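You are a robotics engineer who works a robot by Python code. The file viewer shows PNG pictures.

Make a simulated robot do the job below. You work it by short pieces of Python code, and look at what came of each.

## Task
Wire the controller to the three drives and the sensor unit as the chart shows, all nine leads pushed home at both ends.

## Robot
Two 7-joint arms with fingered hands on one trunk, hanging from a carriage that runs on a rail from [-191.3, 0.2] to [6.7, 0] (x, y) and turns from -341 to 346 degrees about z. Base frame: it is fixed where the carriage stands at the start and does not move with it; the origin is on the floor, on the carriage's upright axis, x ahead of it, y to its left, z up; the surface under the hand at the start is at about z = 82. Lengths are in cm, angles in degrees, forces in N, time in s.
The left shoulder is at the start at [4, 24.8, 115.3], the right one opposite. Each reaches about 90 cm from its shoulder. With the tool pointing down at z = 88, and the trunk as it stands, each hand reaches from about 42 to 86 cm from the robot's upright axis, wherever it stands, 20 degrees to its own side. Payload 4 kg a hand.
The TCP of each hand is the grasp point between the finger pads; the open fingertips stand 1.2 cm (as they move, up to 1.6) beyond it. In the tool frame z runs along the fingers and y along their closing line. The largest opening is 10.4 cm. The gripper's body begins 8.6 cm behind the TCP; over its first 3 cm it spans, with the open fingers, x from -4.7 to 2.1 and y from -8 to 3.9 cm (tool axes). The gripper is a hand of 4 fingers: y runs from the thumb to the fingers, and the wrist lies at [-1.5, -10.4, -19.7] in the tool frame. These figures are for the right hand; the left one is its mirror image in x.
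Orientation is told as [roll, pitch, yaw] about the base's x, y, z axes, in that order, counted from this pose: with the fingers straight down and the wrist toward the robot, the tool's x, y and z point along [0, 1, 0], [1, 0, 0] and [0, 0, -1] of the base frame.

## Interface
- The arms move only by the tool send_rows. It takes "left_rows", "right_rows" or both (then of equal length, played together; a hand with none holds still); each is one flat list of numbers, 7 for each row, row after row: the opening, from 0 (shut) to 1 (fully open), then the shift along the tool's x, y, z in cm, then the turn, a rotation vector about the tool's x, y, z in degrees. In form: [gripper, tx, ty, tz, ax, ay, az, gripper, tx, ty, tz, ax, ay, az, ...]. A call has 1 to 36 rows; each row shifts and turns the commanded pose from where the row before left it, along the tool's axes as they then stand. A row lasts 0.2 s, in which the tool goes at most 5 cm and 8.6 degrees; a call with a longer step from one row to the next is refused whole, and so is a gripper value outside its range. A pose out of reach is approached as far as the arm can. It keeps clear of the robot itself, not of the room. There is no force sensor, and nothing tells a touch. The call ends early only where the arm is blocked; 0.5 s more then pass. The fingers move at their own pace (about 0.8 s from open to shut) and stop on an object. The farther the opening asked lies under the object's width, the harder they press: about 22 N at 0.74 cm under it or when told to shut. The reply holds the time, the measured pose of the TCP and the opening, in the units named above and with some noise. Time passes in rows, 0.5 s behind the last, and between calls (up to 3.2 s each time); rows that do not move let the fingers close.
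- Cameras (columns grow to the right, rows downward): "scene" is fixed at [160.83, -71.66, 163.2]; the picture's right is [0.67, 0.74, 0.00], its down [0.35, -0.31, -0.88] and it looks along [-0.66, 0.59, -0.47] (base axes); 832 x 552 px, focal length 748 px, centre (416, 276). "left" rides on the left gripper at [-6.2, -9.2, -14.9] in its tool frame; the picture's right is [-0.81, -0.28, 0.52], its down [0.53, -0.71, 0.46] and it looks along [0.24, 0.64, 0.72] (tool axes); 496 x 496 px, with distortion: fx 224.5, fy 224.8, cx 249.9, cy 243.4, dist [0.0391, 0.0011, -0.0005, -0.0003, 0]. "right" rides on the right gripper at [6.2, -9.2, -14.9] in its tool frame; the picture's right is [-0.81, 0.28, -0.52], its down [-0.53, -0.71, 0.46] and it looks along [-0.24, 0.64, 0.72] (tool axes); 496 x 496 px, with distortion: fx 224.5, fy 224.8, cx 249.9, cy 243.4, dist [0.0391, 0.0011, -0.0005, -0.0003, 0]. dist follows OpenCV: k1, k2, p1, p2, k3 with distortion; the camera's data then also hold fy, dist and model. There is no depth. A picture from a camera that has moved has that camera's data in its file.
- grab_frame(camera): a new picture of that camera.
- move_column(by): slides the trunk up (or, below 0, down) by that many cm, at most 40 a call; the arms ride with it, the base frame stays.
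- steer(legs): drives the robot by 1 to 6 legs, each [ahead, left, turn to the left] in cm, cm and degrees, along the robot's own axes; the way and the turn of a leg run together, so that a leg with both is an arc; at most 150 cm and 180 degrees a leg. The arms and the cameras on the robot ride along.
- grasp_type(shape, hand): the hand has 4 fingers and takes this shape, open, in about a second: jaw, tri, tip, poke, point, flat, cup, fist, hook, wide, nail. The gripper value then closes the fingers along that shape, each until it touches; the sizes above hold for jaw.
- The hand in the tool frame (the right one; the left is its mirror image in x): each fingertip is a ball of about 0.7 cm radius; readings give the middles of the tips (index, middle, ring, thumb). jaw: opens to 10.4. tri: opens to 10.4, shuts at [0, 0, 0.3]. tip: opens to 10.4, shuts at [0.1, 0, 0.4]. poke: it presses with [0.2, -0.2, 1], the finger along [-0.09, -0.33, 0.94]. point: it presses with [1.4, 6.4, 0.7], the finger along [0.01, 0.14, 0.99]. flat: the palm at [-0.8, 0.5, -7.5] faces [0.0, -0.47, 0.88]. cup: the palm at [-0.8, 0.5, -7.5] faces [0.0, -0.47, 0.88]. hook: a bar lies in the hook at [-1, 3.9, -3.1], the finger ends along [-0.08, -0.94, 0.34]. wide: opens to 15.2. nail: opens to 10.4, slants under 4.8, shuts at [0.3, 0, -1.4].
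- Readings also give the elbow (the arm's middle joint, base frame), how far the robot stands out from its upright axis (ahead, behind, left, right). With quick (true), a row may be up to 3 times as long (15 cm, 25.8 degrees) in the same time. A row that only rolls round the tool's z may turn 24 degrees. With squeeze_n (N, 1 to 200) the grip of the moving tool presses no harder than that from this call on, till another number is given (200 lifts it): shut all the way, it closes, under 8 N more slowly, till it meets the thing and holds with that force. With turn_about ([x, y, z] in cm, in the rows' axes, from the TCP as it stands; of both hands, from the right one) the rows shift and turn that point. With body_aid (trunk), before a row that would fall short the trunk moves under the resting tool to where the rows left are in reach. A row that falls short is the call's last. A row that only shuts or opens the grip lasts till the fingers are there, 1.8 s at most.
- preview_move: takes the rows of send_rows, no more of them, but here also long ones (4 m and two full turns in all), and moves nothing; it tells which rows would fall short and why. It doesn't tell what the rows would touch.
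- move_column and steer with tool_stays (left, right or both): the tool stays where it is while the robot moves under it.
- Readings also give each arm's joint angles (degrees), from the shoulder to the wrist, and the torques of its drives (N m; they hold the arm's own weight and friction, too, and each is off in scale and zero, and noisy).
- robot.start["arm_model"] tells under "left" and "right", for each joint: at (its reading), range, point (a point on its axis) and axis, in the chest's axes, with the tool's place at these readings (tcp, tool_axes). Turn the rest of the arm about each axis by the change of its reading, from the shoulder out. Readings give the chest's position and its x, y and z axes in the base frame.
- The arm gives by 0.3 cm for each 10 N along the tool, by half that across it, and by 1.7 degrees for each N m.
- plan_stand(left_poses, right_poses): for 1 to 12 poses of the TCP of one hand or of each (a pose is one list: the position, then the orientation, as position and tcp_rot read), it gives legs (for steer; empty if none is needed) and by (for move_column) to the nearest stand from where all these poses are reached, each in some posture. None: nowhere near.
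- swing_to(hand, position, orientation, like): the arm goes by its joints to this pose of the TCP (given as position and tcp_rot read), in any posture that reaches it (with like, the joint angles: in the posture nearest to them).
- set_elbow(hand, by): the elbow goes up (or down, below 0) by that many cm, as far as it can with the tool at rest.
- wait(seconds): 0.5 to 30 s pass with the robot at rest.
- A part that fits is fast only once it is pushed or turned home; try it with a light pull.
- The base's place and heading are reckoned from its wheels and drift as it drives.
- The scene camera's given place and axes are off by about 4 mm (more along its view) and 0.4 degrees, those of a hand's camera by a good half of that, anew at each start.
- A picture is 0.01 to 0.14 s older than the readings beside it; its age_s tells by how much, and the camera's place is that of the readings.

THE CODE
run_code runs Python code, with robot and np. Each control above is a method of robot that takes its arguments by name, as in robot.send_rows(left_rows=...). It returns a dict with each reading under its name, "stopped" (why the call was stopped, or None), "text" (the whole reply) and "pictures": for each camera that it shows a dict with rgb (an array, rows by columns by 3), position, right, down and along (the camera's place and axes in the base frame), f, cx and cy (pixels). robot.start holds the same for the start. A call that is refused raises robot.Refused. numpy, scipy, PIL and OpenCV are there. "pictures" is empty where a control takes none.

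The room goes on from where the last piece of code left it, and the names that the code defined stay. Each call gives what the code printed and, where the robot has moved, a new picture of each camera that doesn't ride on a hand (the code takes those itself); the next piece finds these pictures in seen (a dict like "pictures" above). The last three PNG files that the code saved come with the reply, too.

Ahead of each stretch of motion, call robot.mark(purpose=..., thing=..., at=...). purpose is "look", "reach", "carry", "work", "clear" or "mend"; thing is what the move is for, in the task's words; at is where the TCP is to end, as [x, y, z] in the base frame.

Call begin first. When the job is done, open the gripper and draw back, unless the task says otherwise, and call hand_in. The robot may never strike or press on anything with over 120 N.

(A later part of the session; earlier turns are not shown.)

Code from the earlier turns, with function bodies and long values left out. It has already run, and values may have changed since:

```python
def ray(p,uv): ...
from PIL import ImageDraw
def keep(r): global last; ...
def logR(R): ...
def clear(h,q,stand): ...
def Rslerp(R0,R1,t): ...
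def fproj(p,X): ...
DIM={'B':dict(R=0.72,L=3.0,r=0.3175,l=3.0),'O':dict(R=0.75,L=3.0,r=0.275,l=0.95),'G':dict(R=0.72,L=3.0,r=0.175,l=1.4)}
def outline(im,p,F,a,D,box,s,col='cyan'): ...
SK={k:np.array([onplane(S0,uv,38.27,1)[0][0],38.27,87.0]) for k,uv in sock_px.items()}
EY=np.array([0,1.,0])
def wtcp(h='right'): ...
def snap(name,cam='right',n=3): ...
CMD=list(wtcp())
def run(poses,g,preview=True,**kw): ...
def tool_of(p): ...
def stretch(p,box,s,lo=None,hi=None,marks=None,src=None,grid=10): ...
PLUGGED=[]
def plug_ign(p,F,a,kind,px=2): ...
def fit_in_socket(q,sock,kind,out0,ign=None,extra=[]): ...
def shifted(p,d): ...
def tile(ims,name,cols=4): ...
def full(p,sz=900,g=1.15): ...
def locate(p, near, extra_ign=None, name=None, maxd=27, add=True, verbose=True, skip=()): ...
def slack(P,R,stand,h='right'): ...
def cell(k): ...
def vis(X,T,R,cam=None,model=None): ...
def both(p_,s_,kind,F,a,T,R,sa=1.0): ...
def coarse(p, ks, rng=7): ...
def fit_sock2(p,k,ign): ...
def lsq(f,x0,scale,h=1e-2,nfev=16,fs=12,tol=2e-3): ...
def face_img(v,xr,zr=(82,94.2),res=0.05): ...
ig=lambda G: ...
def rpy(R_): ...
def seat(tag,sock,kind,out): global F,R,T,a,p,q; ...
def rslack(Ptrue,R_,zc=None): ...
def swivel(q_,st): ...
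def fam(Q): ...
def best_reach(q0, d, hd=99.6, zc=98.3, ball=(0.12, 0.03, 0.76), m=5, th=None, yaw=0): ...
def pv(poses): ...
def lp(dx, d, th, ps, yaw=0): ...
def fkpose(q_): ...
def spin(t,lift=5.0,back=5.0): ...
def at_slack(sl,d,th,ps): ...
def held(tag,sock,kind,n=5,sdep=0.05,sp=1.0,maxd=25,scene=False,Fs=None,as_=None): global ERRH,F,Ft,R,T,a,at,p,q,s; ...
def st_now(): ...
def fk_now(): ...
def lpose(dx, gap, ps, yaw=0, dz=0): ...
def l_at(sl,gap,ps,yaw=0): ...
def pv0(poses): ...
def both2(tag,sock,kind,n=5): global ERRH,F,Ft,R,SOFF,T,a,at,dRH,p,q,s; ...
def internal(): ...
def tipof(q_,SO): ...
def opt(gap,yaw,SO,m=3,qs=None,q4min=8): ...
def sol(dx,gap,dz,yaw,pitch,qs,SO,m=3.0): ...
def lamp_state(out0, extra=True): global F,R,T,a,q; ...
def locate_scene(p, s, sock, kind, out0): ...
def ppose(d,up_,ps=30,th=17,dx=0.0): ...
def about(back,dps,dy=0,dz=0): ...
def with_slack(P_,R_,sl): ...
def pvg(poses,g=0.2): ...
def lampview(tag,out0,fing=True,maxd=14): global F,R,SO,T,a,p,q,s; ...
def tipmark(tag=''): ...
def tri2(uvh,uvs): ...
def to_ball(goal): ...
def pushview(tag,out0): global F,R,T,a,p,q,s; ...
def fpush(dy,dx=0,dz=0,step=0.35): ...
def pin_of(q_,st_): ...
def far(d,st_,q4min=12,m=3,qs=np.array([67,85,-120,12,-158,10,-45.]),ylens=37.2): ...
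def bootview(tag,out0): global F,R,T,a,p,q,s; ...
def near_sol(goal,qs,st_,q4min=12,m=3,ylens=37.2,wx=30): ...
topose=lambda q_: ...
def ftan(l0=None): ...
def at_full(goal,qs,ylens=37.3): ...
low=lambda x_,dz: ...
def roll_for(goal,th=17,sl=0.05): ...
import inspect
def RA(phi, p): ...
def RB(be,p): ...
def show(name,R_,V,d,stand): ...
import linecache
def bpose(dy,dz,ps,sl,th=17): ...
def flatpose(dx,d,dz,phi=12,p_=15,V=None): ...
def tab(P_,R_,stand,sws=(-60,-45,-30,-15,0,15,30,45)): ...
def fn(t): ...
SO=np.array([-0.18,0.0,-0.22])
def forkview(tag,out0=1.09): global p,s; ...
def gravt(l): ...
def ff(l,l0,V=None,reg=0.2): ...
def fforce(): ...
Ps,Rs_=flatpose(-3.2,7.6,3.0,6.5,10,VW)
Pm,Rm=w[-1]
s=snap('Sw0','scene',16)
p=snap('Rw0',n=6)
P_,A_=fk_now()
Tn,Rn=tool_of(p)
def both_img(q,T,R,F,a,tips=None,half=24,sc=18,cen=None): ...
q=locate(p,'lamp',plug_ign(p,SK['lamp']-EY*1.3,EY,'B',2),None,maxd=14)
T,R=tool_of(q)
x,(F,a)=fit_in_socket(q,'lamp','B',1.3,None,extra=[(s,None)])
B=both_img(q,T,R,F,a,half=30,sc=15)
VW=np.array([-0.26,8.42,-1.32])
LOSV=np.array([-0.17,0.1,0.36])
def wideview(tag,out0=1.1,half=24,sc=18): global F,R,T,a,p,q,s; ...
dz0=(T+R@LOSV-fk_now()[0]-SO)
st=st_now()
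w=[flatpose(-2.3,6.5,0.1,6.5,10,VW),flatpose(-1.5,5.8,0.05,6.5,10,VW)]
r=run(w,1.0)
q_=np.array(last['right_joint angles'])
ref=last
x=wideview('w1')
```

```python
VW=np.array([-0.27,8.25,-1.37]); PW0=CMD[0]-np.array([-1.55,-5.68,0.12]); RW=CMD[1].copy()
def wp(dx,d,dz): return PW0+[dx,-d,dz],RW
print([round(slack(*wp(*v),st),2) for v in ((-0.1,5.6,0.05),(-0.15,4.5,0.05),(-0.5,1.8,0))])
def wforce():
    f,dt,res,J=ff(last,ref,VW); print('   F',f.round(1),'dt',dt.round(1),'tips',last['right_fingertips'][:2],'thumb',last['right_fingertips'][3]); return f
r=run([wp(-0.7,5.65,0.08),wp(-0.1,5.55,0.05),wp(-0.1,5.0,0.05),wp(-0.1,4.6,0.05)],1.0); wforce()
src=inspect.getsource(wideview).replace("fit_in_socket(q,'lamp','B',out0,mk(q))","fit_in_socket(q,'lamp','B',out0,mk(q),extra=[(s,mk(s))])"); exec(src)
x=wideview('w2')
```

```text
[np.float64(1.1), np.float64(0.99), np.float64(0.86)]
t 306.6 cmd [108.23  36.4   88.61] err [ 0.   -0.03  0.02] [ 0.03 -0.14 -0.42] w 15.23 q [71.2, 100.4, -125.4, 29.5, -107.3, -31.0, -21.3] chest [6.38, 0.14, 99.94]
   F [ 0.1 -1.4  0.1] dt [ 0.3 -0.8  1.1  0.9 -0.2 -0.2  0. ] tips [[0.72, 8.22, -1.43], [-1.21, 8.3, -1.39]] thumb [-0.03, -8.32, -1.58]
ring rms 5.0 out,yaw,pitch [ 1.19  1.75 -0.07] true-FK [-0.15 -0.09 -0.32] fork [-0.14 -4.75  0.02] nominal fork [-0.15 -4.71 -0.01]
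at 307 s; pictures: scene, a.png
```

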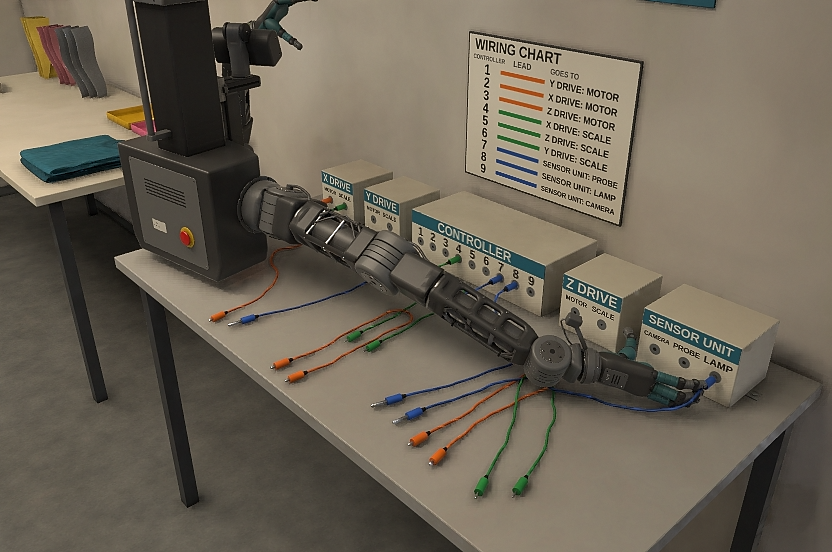

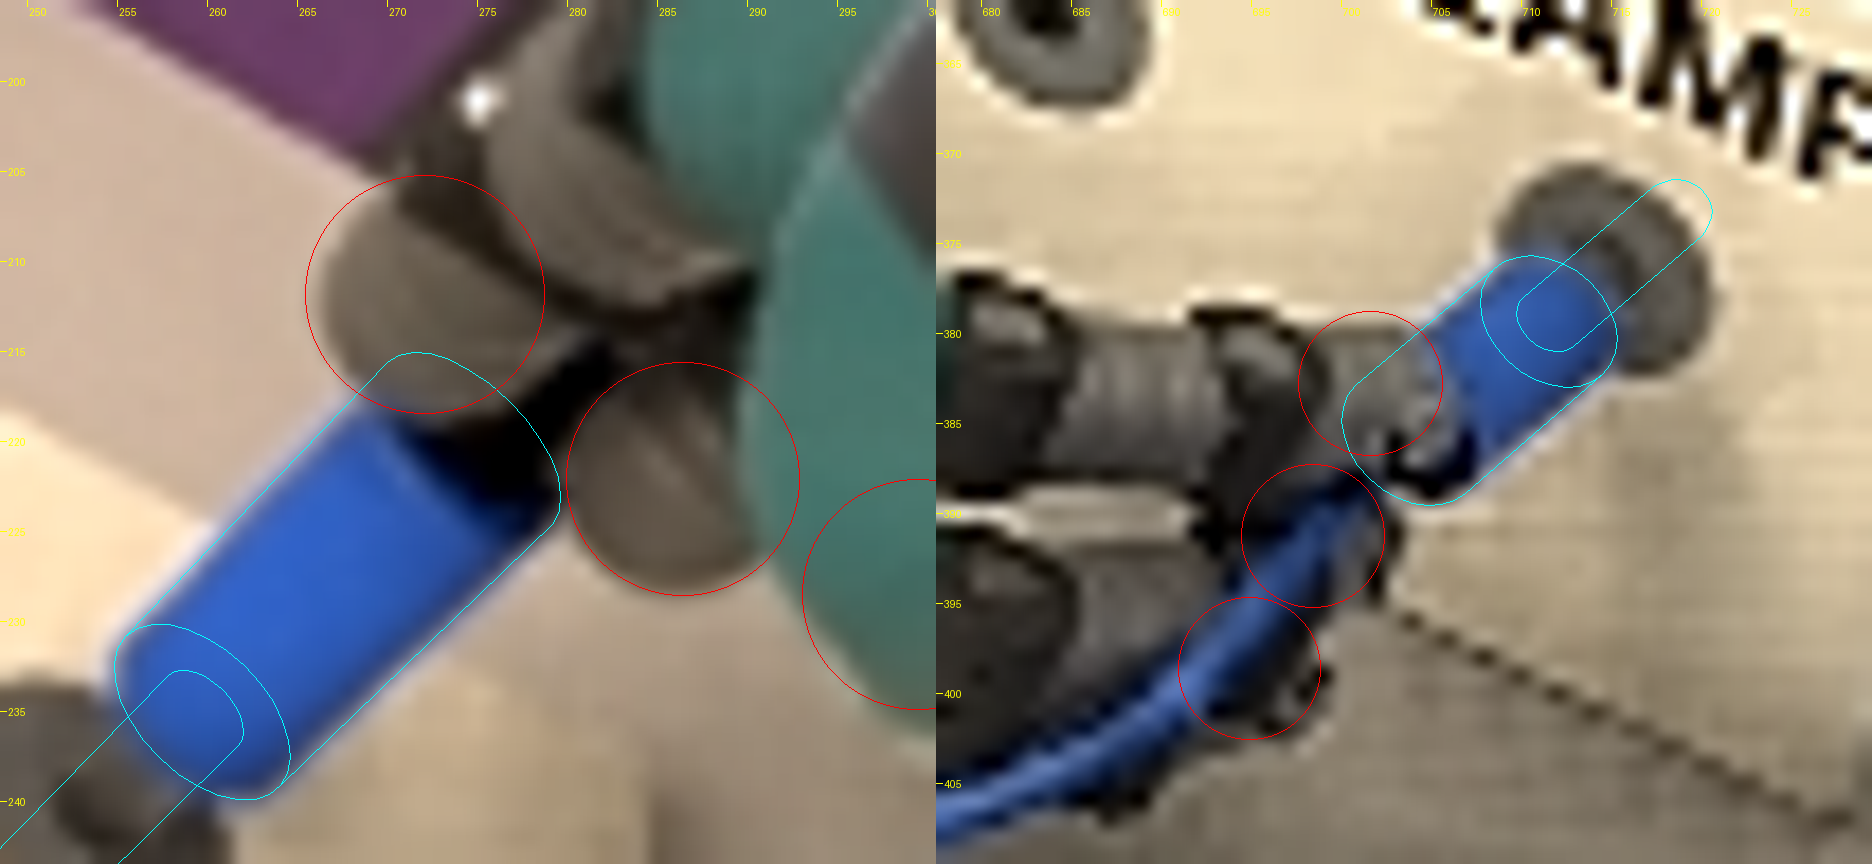

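```python
robot.mark(purpose='work',thing='blue plug in the LAMP socket',at=[float(v) for v in wp(-0.7,1.6,-0.1)[0]])
r=run([wp(-0.15,4.15,0.05),wp(-0.35,3.55,0.0)],1.0); wforce()
x=wideview('w3')
```

```text
t 307.5 cmd [107.98  37.45  88.56] err [ 0.29 -0.58  0.04] [-0.46 -0.08 -1.03] w 15.23 q [71.2, 100.0, -123.9, 29.8, -107.1, -29.2, -22.7] chest [6.35, -0.14, 99.94]
   F [-1.1 -5.7  0.8] dt [ 0.9 -4.6  0.9  1.9 -0.4 -0.8 -0. ] tips [[0.72, 8.34, -1.45], [-1.15, 8.47, -1.34]] thumb [-0.03, -8.32, -1.58]
ring rms 5.1 out,yaw,pitch [ 1.18  1.75 -0.04] true-FK [-0.16 -0.14 -0.4 ] fork [ 0.04 -4.25 -0.05] nominal fork [-0.12 -4.2  -0.07]
at 307 s; pictures: scene, a.png
```

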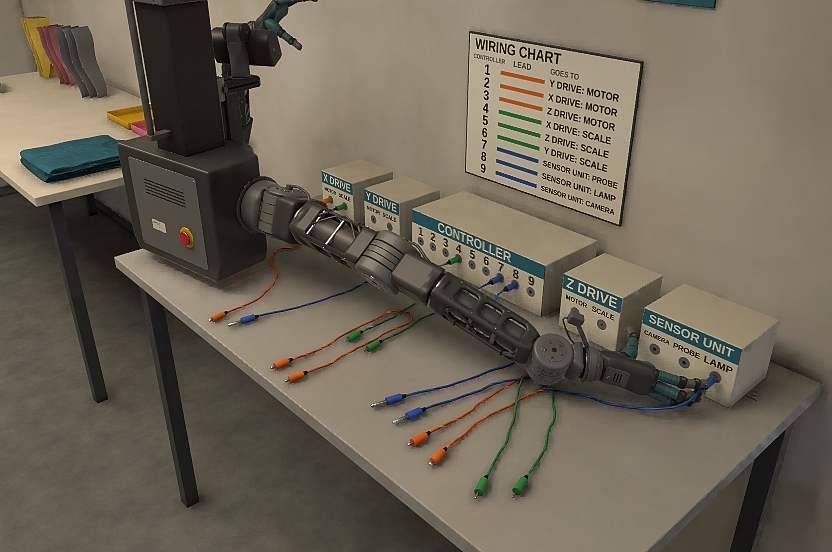

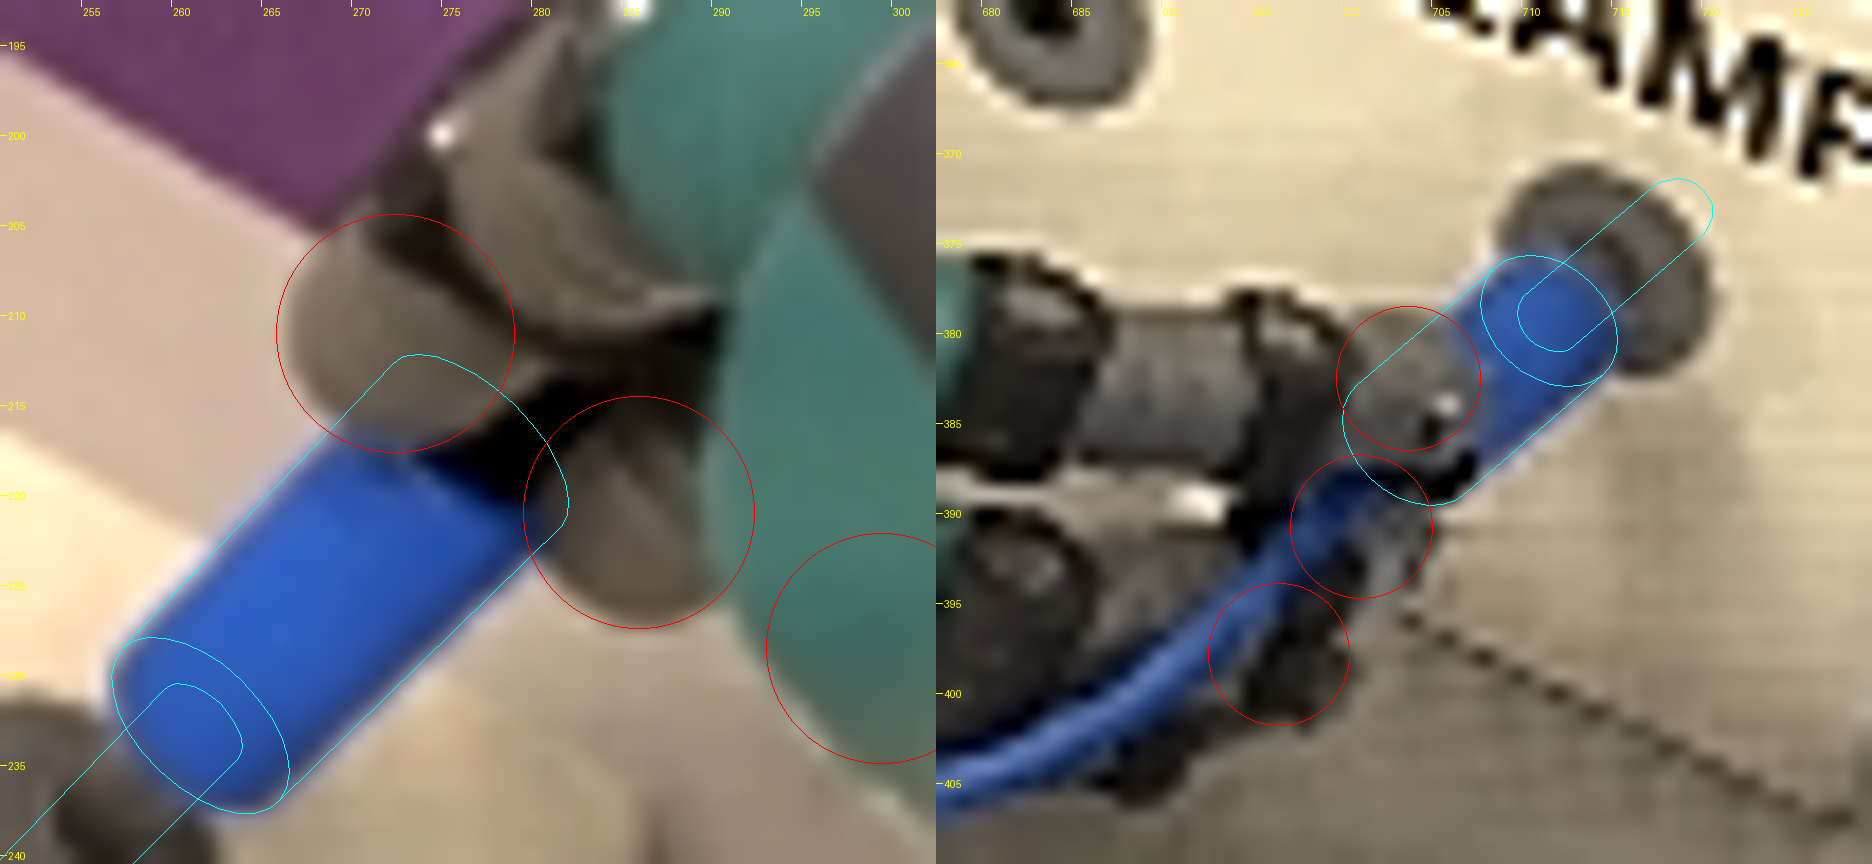

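```python
r=run([wp(-0.56,3.15,-0.02),wp(-0.76,2.75,-0.04)],1.0); wforce()
x=wideview('w4',1.0)
```

```text
t 308.4 cmd [107.57  38.25  88.52] err [ 0.66 -1.03 -0.02] [-0.59 -0.26 -2.01] w 15.15 q [71.1, 101.7, -119.3, 33.3, -108.0, -26.2, -26.6] chest [6.29, -0.22, 99.99]
   F [ -0.8 -11.4   0.1] dt [ 1.4 -8.9  2.6  4.  -0.6 -1.9 -0.1] tips [[0.74, 8.52, -1.58], [-1.16, 8.7, -1.51]] thumb [-0.03, -8.32, -1.58]
ring rms 6.2 out,yaw,pitch [1.11 1.53 0.25] true-FK [-0.09 -0.23 -0.41] fork [-0.02 -4.27 -0.03] nominal fork [-0.36 -4.04 -0.04]
at 308 s; pictures: scene, a.png
```

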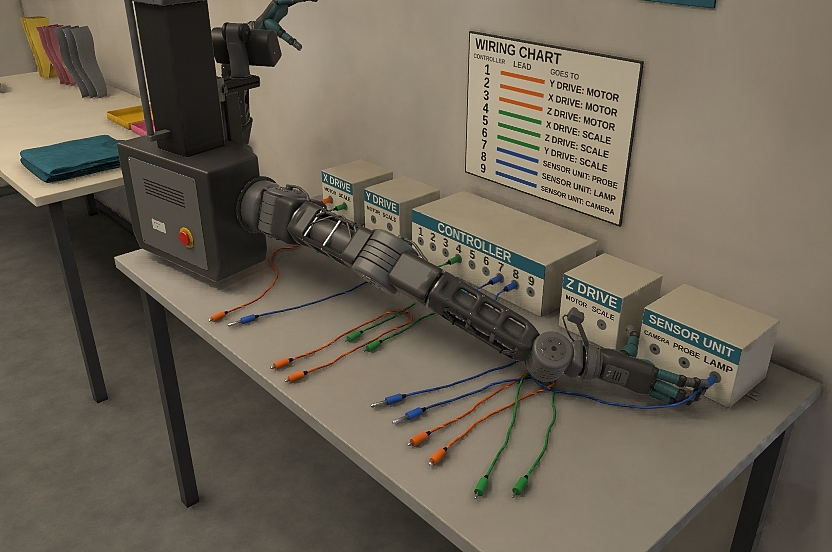

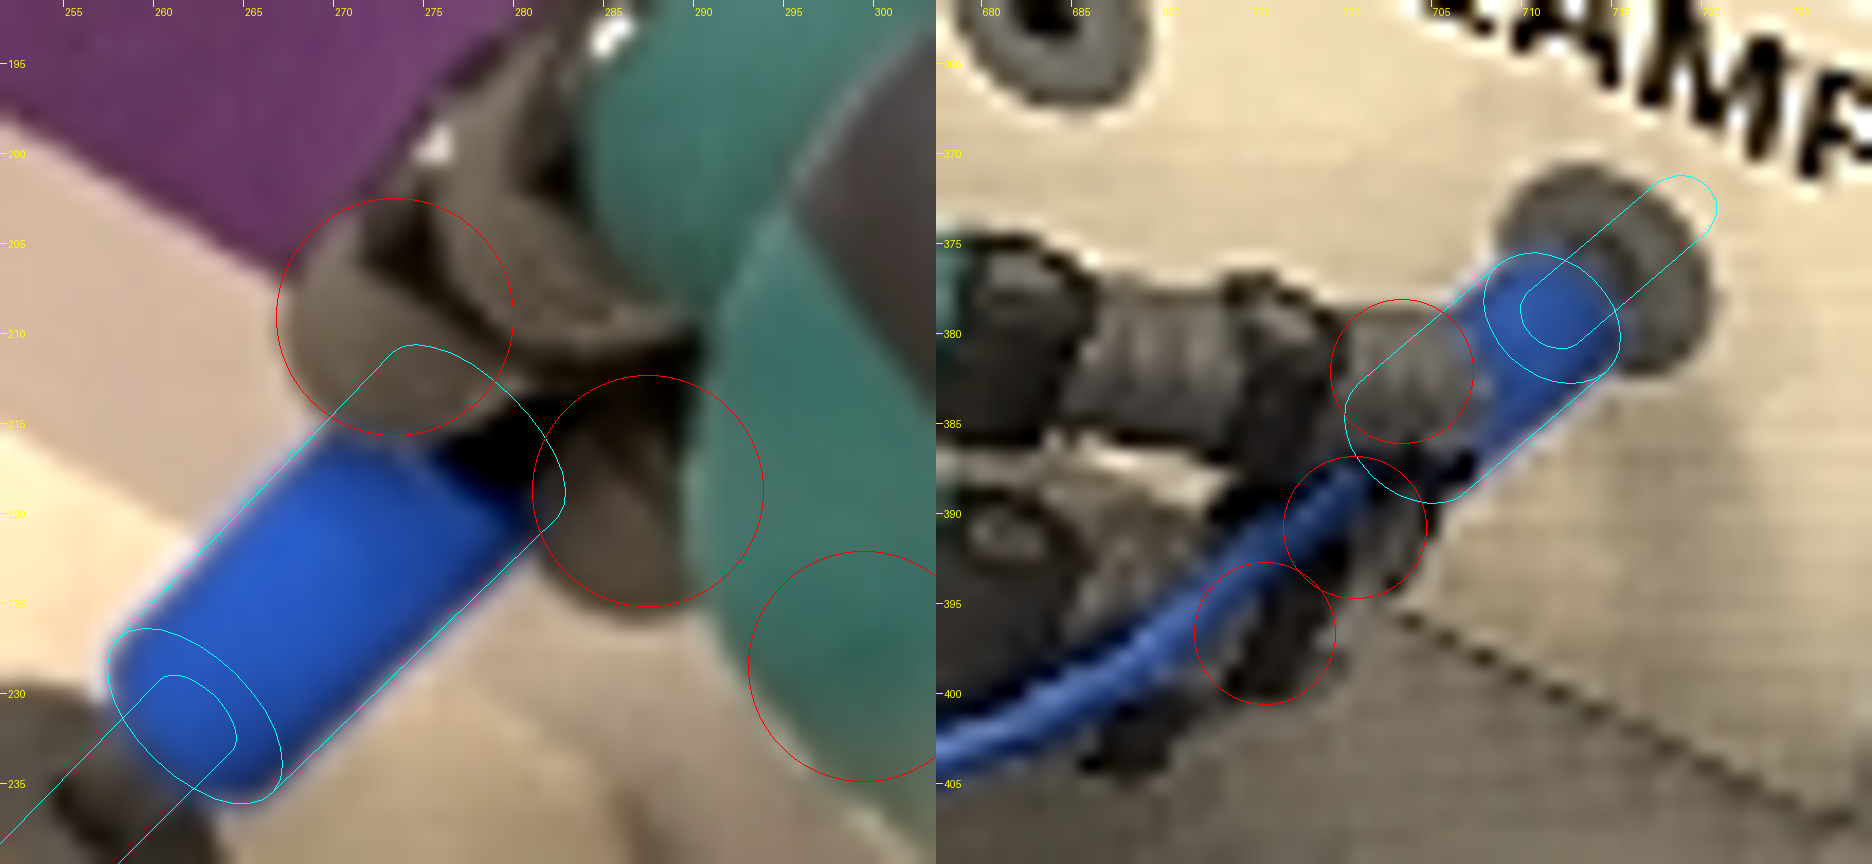

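```python
r=run([wp(-0.93,2.4,-0.05),wp(-1.1,2.05,-0.06)],1.0); wforce()
x=wideview('w5',0.8)
```

```text
t 309.3 cmd [107.23  38.95  88.5 ] err [ 0.85 -0.95  0.05] [-0.59 -0.26 -1.91] w 15.14 q [71.2, 101.8, -118.0, 34.2, -107.9, -25.3, -28.0] chest [6.46, -0.18, 99.78]
   F [  5.  -10.2  -0.4] dt [ 0.5 -9.9  1.9  4.2 -1.  -2.6 -0.1] tips [[0.65, 8.41, -1.5], [-1.12, 8.55, -1.38]] thumb [-0.03, -8.32, -1.58]
ring rms 7.5 out,yaw,pitch [ 0.33 -2.36  0.06] true-FK [-0.09 -0.12 -0.23] fork [-0.2  -3.4  -0.06] nominal fork [-0.42 -3.3  -0.06]
at 309 s; pictures: scene, a.png
```

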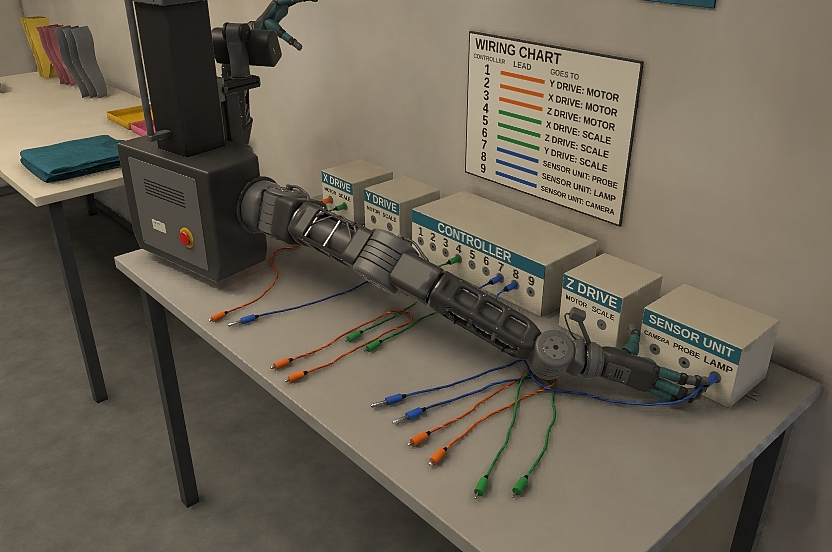

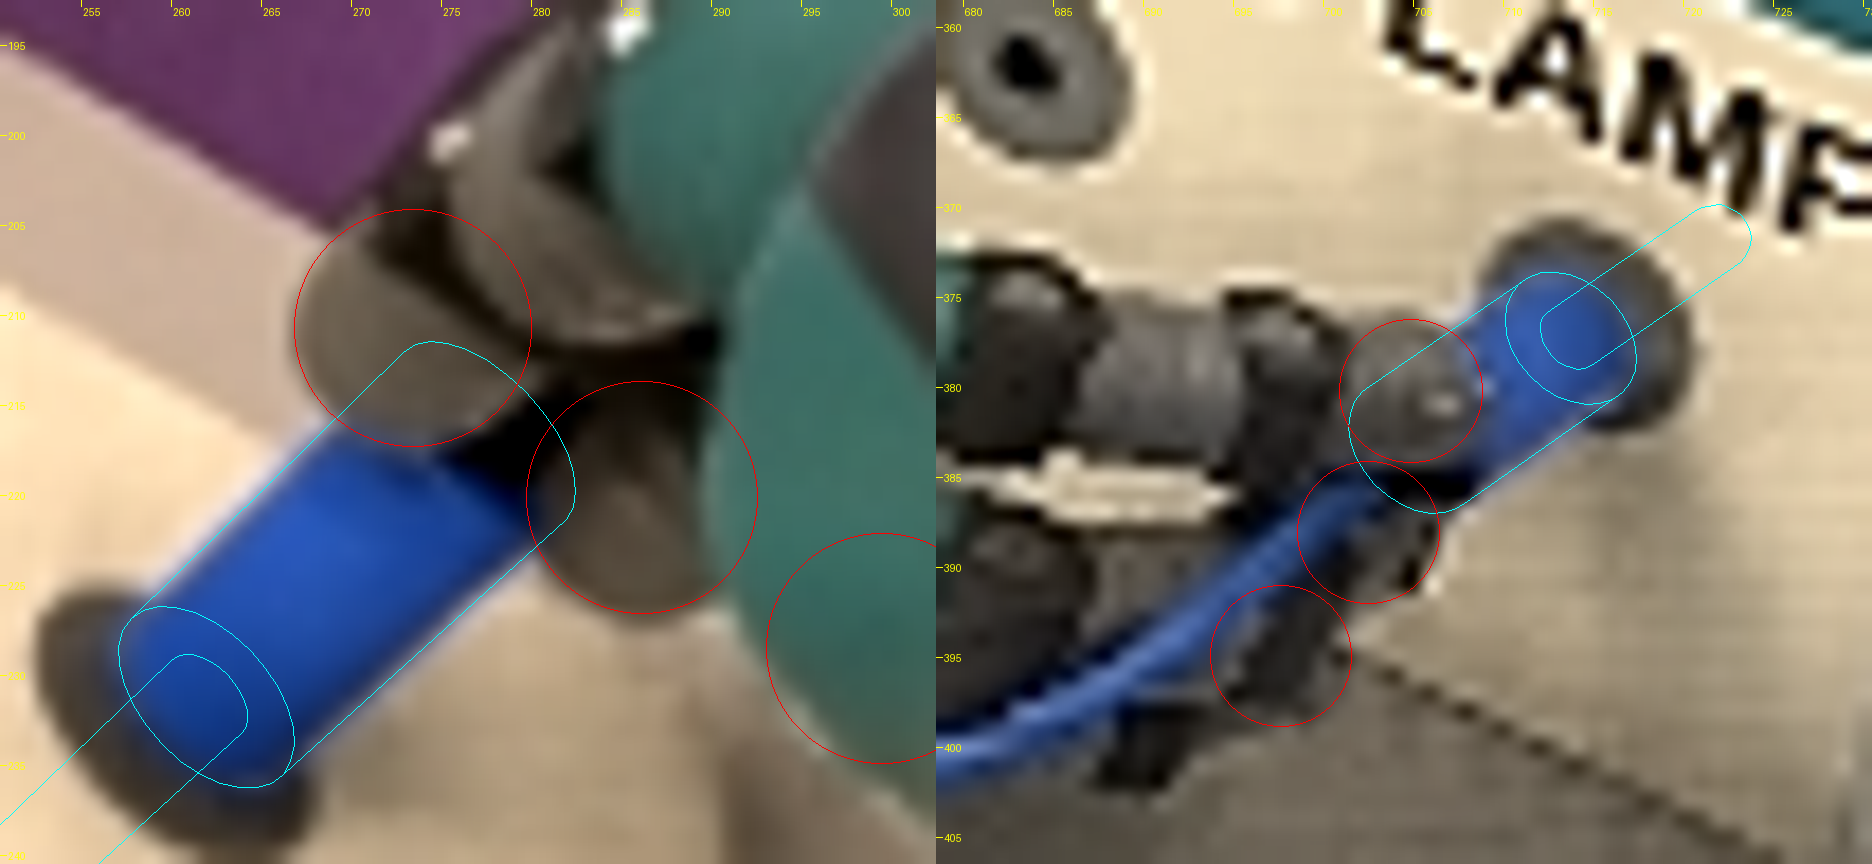

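```python
r=run([wp(-0.95,1.7,-0.06),wp(-1.0,1.35,-0.06),wp(-1.1,1.05,-0.06)],1.0); wforce()
x=wideview('w6',0.05)
```

```text
t 310.4 cmd [107.23  39.95  88.5 ] err [ 0.99 -1.56  0.08] [-0.88 -0.21 -2.86] w 15.22 q [71.2, 101.2, -116.8, 34.0, -107.9, -23.5, -28.8] chest [6.2, -0.32, 99.88]
   F [  2.6 -16.7  -0.6] dt [  2.4 -14.2   3.1   6.2  -1.1  -3.5  -0.1] tips [[0.64, 8.39, -1.5], [-1.18, 8.4, -1.44]] thumb [-0.03, -8.32, -1.58]
ring rms 7.9 out,yaw,pitch [ 0.03 -2.11 -0.54] true-FK [ 0.04 -0.34 -0.29] fork [-0.31 -3.16  0.02] nominal fork [-0.44 -3.04  0.04]
at 310 s; pictures: scene, a.png
```

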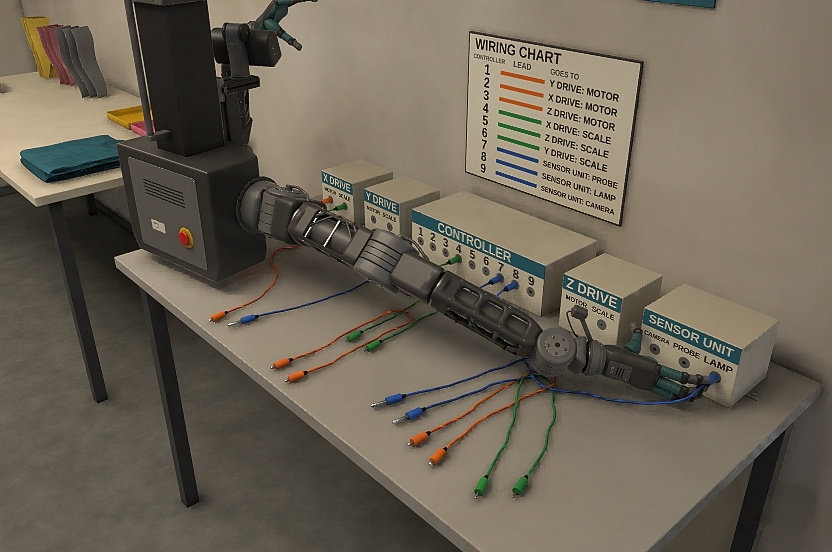

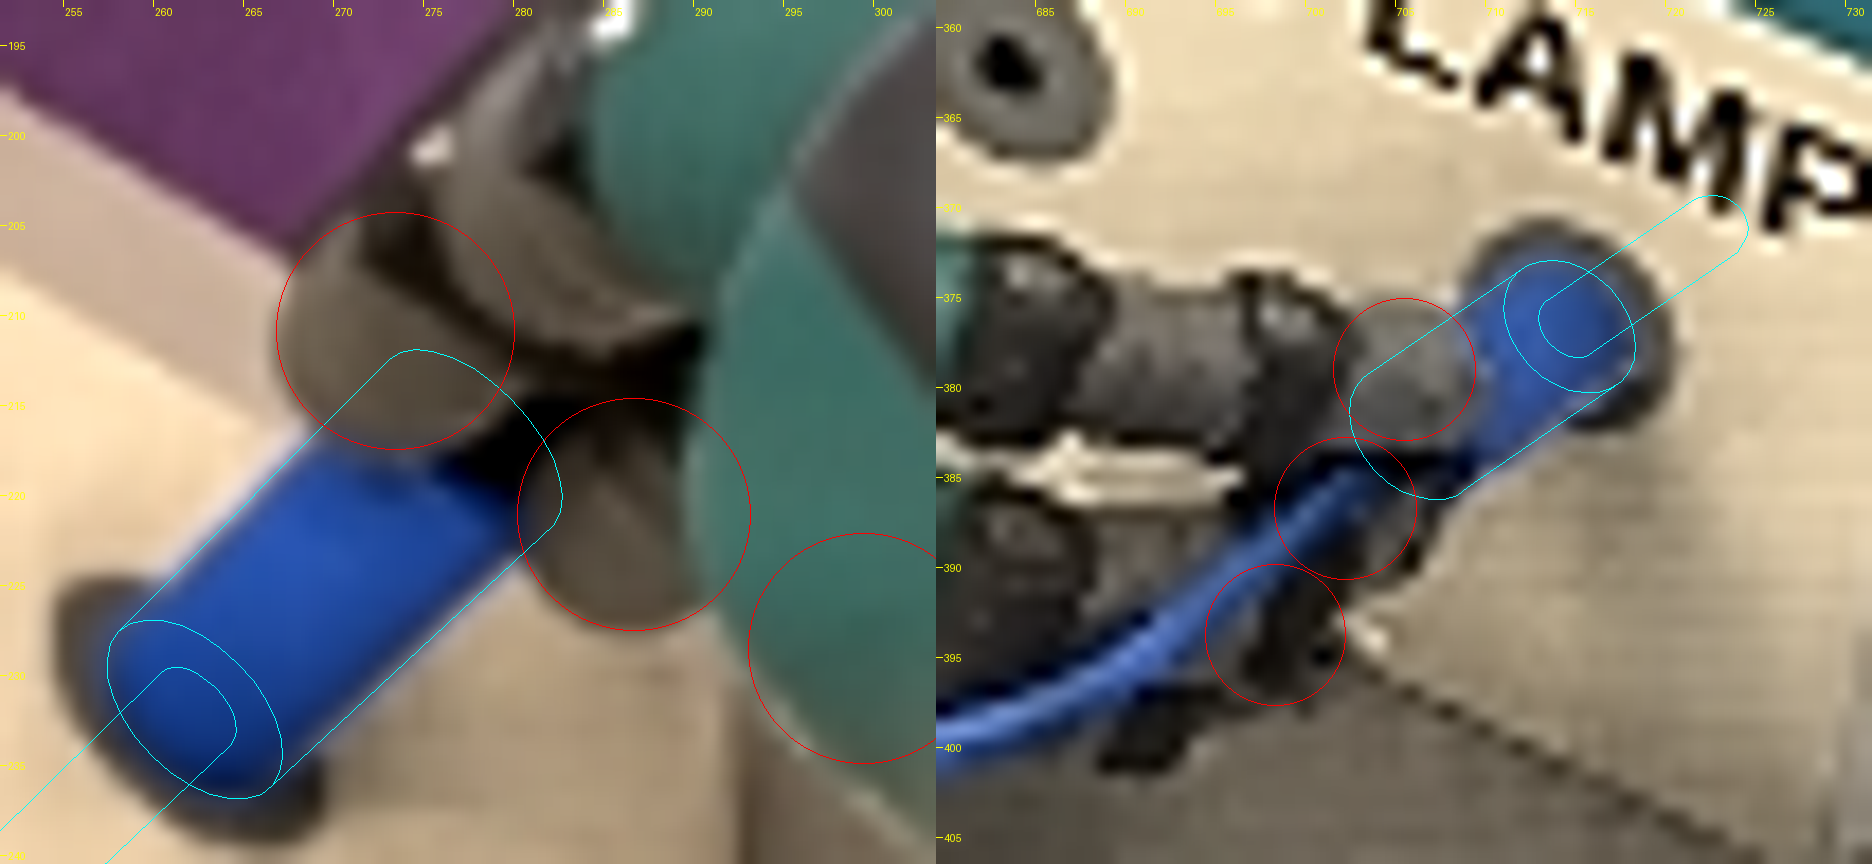

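```python
r=run([wp(-0.85,0.95,-0.06)],1.0); wforce()
x=wideview('w7',0.02)
```

```text
t 311.0 cmd [107.48  40.05  88.5 ] err [ 0.95 -1.55 -0.12] [-0.98 -0.2  -3.25] w 15.22 q [71.0, 99.7, -118.6, 31.6, -107.1, -23.9, -27.4] chest [6.31, -0.36, 99.76]
   F [  2.4 -17.1   1.4] dt [  2.  -14.9   2.9   7.4  -1.   -3.3  -0.1] tips [[0.7, 8.22, -1.49], [-1.14, 8.17, -1.4]] thumb [-0.03, -8.32, -1.58]
ring rms 6.0 out,yaw,pitch [ 0.03 -0.48  0.12] true-FK [-0.04 -0.28 -0.35] fork [-0.1  -3.02 -0.05] nominal fork [-0.04 -2.95 -0.11]
at 311 s; pictures: scene, a.png
```

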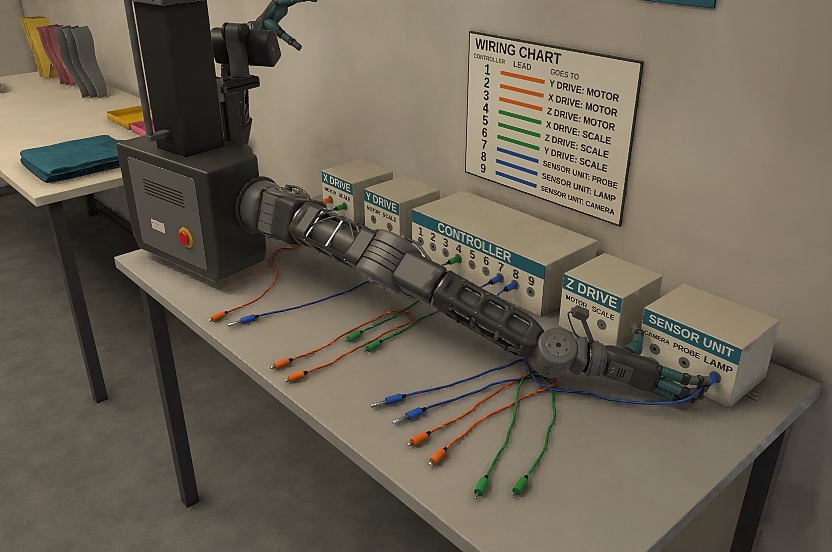

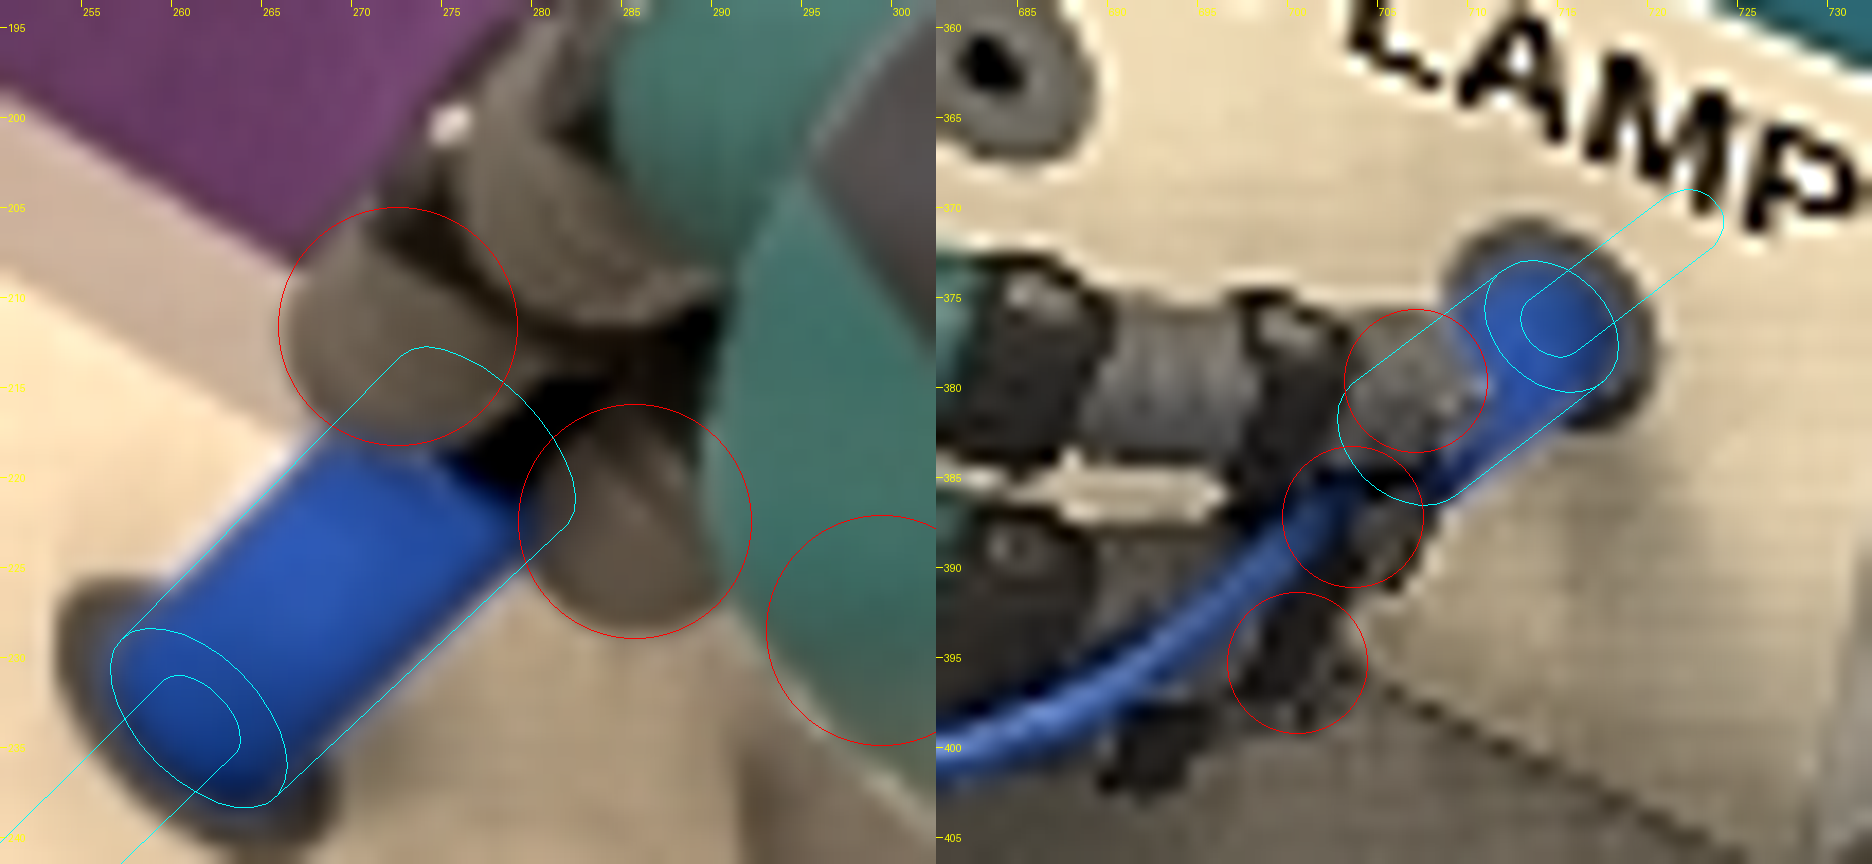

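```python
robot.mark(purpose='clear',thing='blue plug in the LAMP socket',at=[float(v) for v in wp(-4.5,7.5,3.5)[0]])
r=run([wp(-0.6,1.9,-0.03),wp(-0.25,3.0,0.0),wp(-0.1,3.9,0.03),wp(-0.3,4.8,0.05),wp(-1.5,5.4,0.1),wp(-3.2,6.4,1.2),wp(-4.2,7.2,3.0)],1.0); wforce()
x=wideview('w8',0.02,half=26,sc=17)
```

```text
t 312.9 cmd [104.13  33.8   91.56] err [ 0.14 -0.04  0.04] [-0.07 -0.13 -0.1 ] w 15.22 q [68.7, 119.2, -104.7, 57.6, -110.0, -20.9, -38.4] chest [6.32, -0.02, 99.67]
   F [ 0.3 -0.5 -0.5] dt [-1.1 -0.5  0.4 -0.3 -0.2 -0.2 -0. ] tips [[0.57, 8.25, -1.46], [-0.97, 8.36, -1.29]] thumb [-0.04, -8.45, -1.58]
ring rms 7.6 out,yaw,pitch [ 0.09 -0.03  0.59] true-FK [-0.15 -0.03 -0.22] fork [-4.17 -7.31  3.11] nominal fork [-4.24 -7.3   3.05]
at 313 s; pictures: scene, a.png
```

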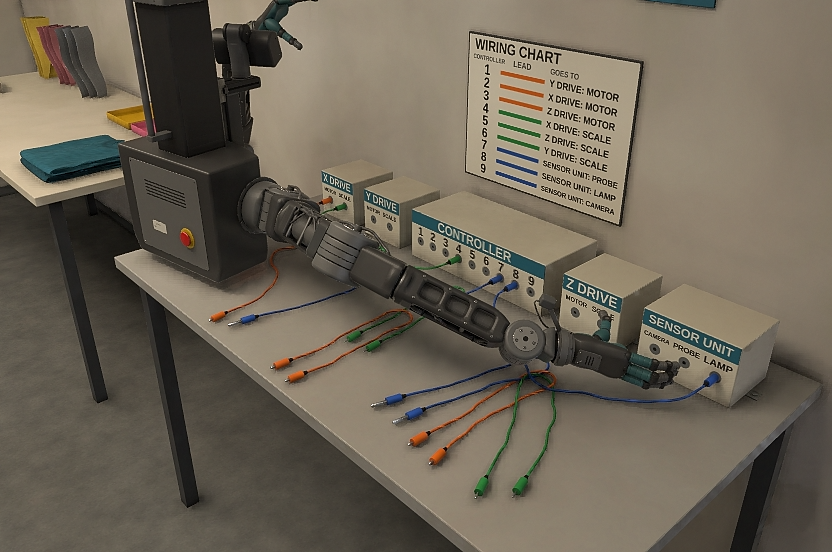

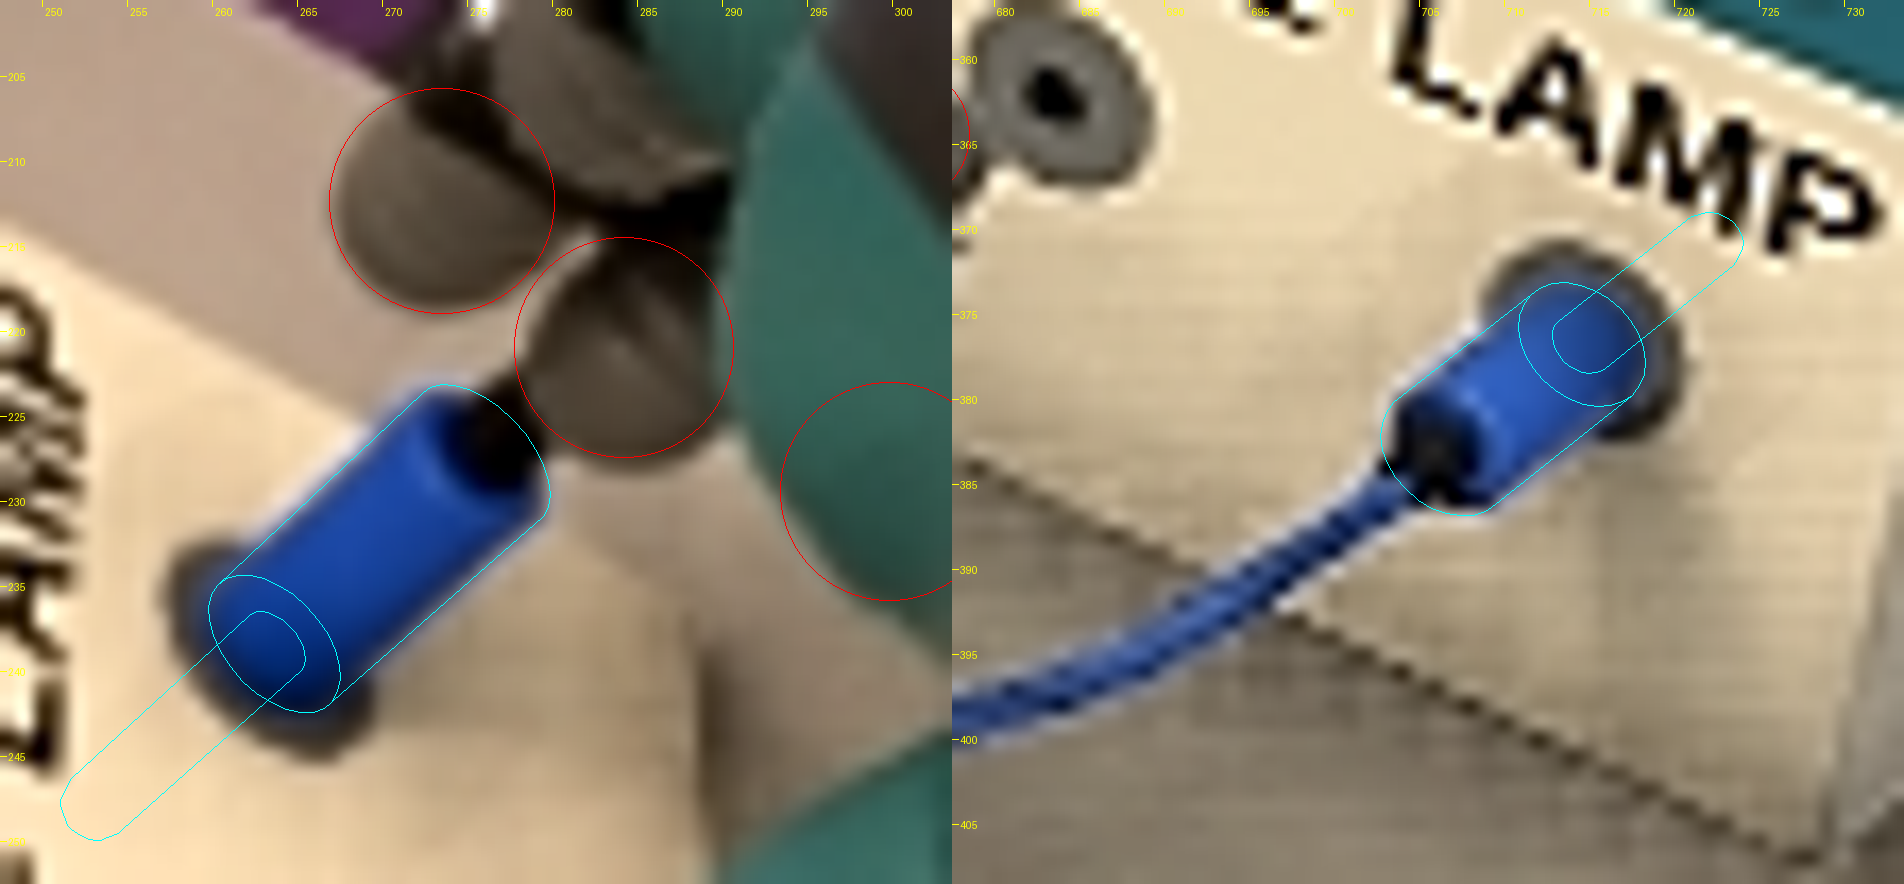

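```python
PLUGGED.append('lamp') if 'lamp' not in PLUGGED else None
ks=sorted([k for k in linecache.cache if k.startswith('code')],key=lambda s:(len(s),s))
idx=[i for i,k in enumerate(ks) if 'npick(' in cell(k)]; print([ks[i] for i in idx])
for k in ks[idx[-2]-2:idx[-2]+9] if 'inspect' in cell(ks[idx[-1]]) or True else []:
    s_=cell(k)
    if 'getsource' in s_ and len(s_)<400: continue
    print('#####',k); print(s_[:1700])
```

```text
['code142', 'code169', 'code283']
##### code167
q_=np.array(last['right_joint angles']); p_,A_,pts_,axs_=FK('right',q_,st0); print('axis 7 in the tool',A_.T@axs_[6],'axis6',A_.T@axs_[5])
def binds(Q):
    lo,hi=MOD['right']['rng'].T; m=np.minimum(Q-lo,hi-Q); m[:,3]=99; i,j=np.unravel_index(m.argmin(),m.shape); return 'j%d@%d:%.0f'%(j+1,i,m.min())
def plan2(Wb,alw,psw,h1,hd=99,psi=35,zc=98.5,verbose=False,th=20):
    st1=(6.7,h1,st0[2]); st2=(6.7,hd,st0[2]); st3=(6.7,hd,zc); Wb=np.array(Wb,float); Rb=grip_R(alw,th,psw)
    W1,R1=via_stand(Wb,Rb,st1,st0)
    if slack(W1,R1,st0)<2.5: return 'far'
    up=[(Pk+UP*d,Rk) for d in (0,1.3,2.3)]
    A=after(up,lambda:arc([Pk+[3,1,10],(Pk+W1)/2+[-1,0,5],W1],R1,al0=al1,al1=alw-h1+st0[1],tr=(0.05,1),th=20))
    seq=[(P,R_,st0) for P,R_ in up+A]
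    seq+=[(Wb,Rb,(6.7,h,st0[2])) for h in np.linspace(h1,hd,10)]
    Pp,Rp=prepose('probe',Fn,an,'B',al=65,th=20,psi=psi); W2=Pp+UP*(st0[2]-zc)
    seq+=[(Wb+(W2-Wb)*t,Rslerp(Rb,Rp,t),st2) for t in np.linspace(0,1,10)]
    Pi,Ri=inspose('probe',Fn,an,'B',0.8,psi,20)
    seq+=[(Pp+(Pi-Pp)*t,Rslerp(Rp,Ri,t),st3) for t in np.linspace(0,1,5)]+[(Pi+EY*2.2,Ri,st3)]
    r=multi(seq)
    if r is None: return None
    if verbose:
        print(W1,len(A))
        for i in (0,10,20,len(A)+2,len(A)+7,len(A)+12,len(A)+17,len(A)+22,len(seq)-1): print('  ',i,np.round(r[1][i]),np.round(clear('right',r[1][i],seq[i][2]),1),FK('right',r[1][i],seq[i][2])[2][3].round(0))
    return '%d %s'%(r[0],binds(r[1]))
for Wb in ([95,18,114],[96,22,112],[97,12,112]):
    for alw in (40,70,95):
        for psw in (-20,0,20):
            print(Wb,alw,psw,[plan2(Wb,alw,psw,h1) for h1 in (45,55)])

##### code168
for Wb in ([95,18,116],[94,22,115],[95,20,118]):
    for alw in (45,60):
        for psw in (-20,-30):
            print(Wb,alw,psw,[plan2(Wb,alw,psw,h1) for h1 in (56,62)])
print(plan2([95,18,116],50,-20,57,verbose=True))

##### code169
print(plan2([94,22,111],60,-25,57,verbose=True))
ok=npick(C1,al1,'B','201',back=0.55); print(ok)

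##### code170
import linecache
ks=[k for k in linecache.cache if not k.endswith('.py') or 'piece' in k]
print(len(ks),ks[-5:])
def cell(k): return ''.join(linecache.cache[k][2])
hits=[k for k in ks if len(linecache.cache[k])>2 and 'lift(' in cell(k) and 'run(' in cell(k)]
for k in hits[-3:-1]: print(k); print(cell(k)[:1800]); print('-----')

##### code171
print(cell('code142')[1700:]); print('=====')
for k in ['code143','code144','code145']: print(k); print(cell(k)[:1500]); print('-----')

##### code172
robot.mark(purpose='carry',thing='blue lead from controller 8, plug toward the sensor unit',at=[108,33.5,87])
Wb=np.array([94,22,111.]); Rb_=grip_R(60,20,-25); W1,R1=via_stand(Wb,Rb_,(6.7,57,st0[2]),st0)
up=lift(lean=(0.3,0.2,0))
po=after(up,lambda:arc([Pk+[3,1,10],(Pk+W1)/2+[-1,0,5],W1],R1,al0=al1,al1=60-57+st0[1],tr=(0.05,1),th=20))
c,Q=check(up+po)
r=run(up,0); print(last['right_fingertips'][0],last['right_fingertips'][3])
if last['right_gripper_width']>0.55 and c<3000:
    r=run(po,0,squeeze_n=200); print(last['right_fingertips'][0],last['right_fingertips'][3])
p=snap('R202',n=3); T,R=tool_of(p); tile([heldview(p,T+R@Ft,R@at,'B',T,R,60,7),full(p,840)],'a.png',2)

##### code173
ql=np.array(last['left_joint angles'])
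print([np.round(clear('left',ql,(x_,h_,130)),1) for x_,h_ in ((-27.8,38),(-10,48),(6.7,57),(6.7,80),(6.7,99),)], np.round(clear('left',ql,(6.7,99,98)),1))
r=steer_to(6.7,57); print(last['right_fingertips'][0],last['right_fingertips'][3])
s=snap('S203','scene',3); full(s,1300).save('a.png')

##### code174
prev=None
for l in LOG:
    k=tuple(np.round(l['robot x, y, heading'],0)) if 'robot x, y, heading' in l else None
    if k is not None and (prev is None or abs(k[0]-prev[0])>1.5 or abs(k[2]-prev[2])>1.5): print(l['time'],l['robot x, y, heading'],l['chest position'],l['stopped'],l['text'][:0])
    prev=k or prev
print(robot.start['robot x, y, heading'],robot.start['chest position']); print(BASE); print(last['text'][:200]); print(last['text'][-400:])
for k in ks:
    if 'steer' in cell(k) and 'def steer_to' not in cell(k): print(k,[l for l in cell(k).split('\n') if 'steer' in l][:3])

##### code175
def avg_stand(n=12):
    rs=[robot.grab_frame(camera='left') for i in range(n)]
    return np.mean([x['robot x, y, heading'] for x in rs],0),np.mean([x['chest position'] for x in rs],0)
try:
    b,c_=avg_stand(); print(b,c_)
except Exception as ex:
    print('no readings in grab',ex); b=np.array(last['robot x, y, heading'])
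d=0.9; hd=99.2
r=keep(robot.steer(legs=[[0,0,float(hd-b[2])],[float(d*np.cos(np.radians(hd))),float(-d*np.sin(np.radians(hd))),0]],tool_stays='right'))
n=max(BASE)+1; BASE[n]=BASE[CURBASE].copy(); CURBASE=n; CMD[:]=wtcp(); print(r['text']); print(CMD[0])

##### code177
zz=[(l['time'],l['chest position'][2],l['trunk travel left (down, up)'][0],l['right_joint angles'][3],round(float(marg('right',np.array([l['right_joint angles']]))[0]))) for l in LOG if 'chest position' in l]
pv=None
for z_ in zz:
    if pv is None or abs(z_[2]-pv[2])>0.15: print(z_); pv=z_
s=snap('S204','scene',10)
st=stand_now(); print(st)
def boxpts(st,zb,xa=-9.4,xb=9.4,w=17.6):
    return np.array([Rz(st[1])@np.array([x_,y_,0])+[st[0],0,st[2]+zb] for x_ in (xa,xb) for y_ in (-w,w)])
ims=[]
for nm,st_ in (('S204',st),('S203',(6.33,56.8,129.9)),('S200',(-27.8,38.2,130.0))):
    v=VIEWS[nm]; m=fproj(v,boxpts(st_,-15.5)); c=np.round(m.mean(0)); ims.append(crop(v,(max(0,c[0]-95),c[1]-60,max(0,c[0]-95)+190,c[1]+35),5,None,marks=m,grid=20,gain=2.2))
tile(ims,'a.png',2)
at 313 s; pictures: none, as the robot has not moved
```

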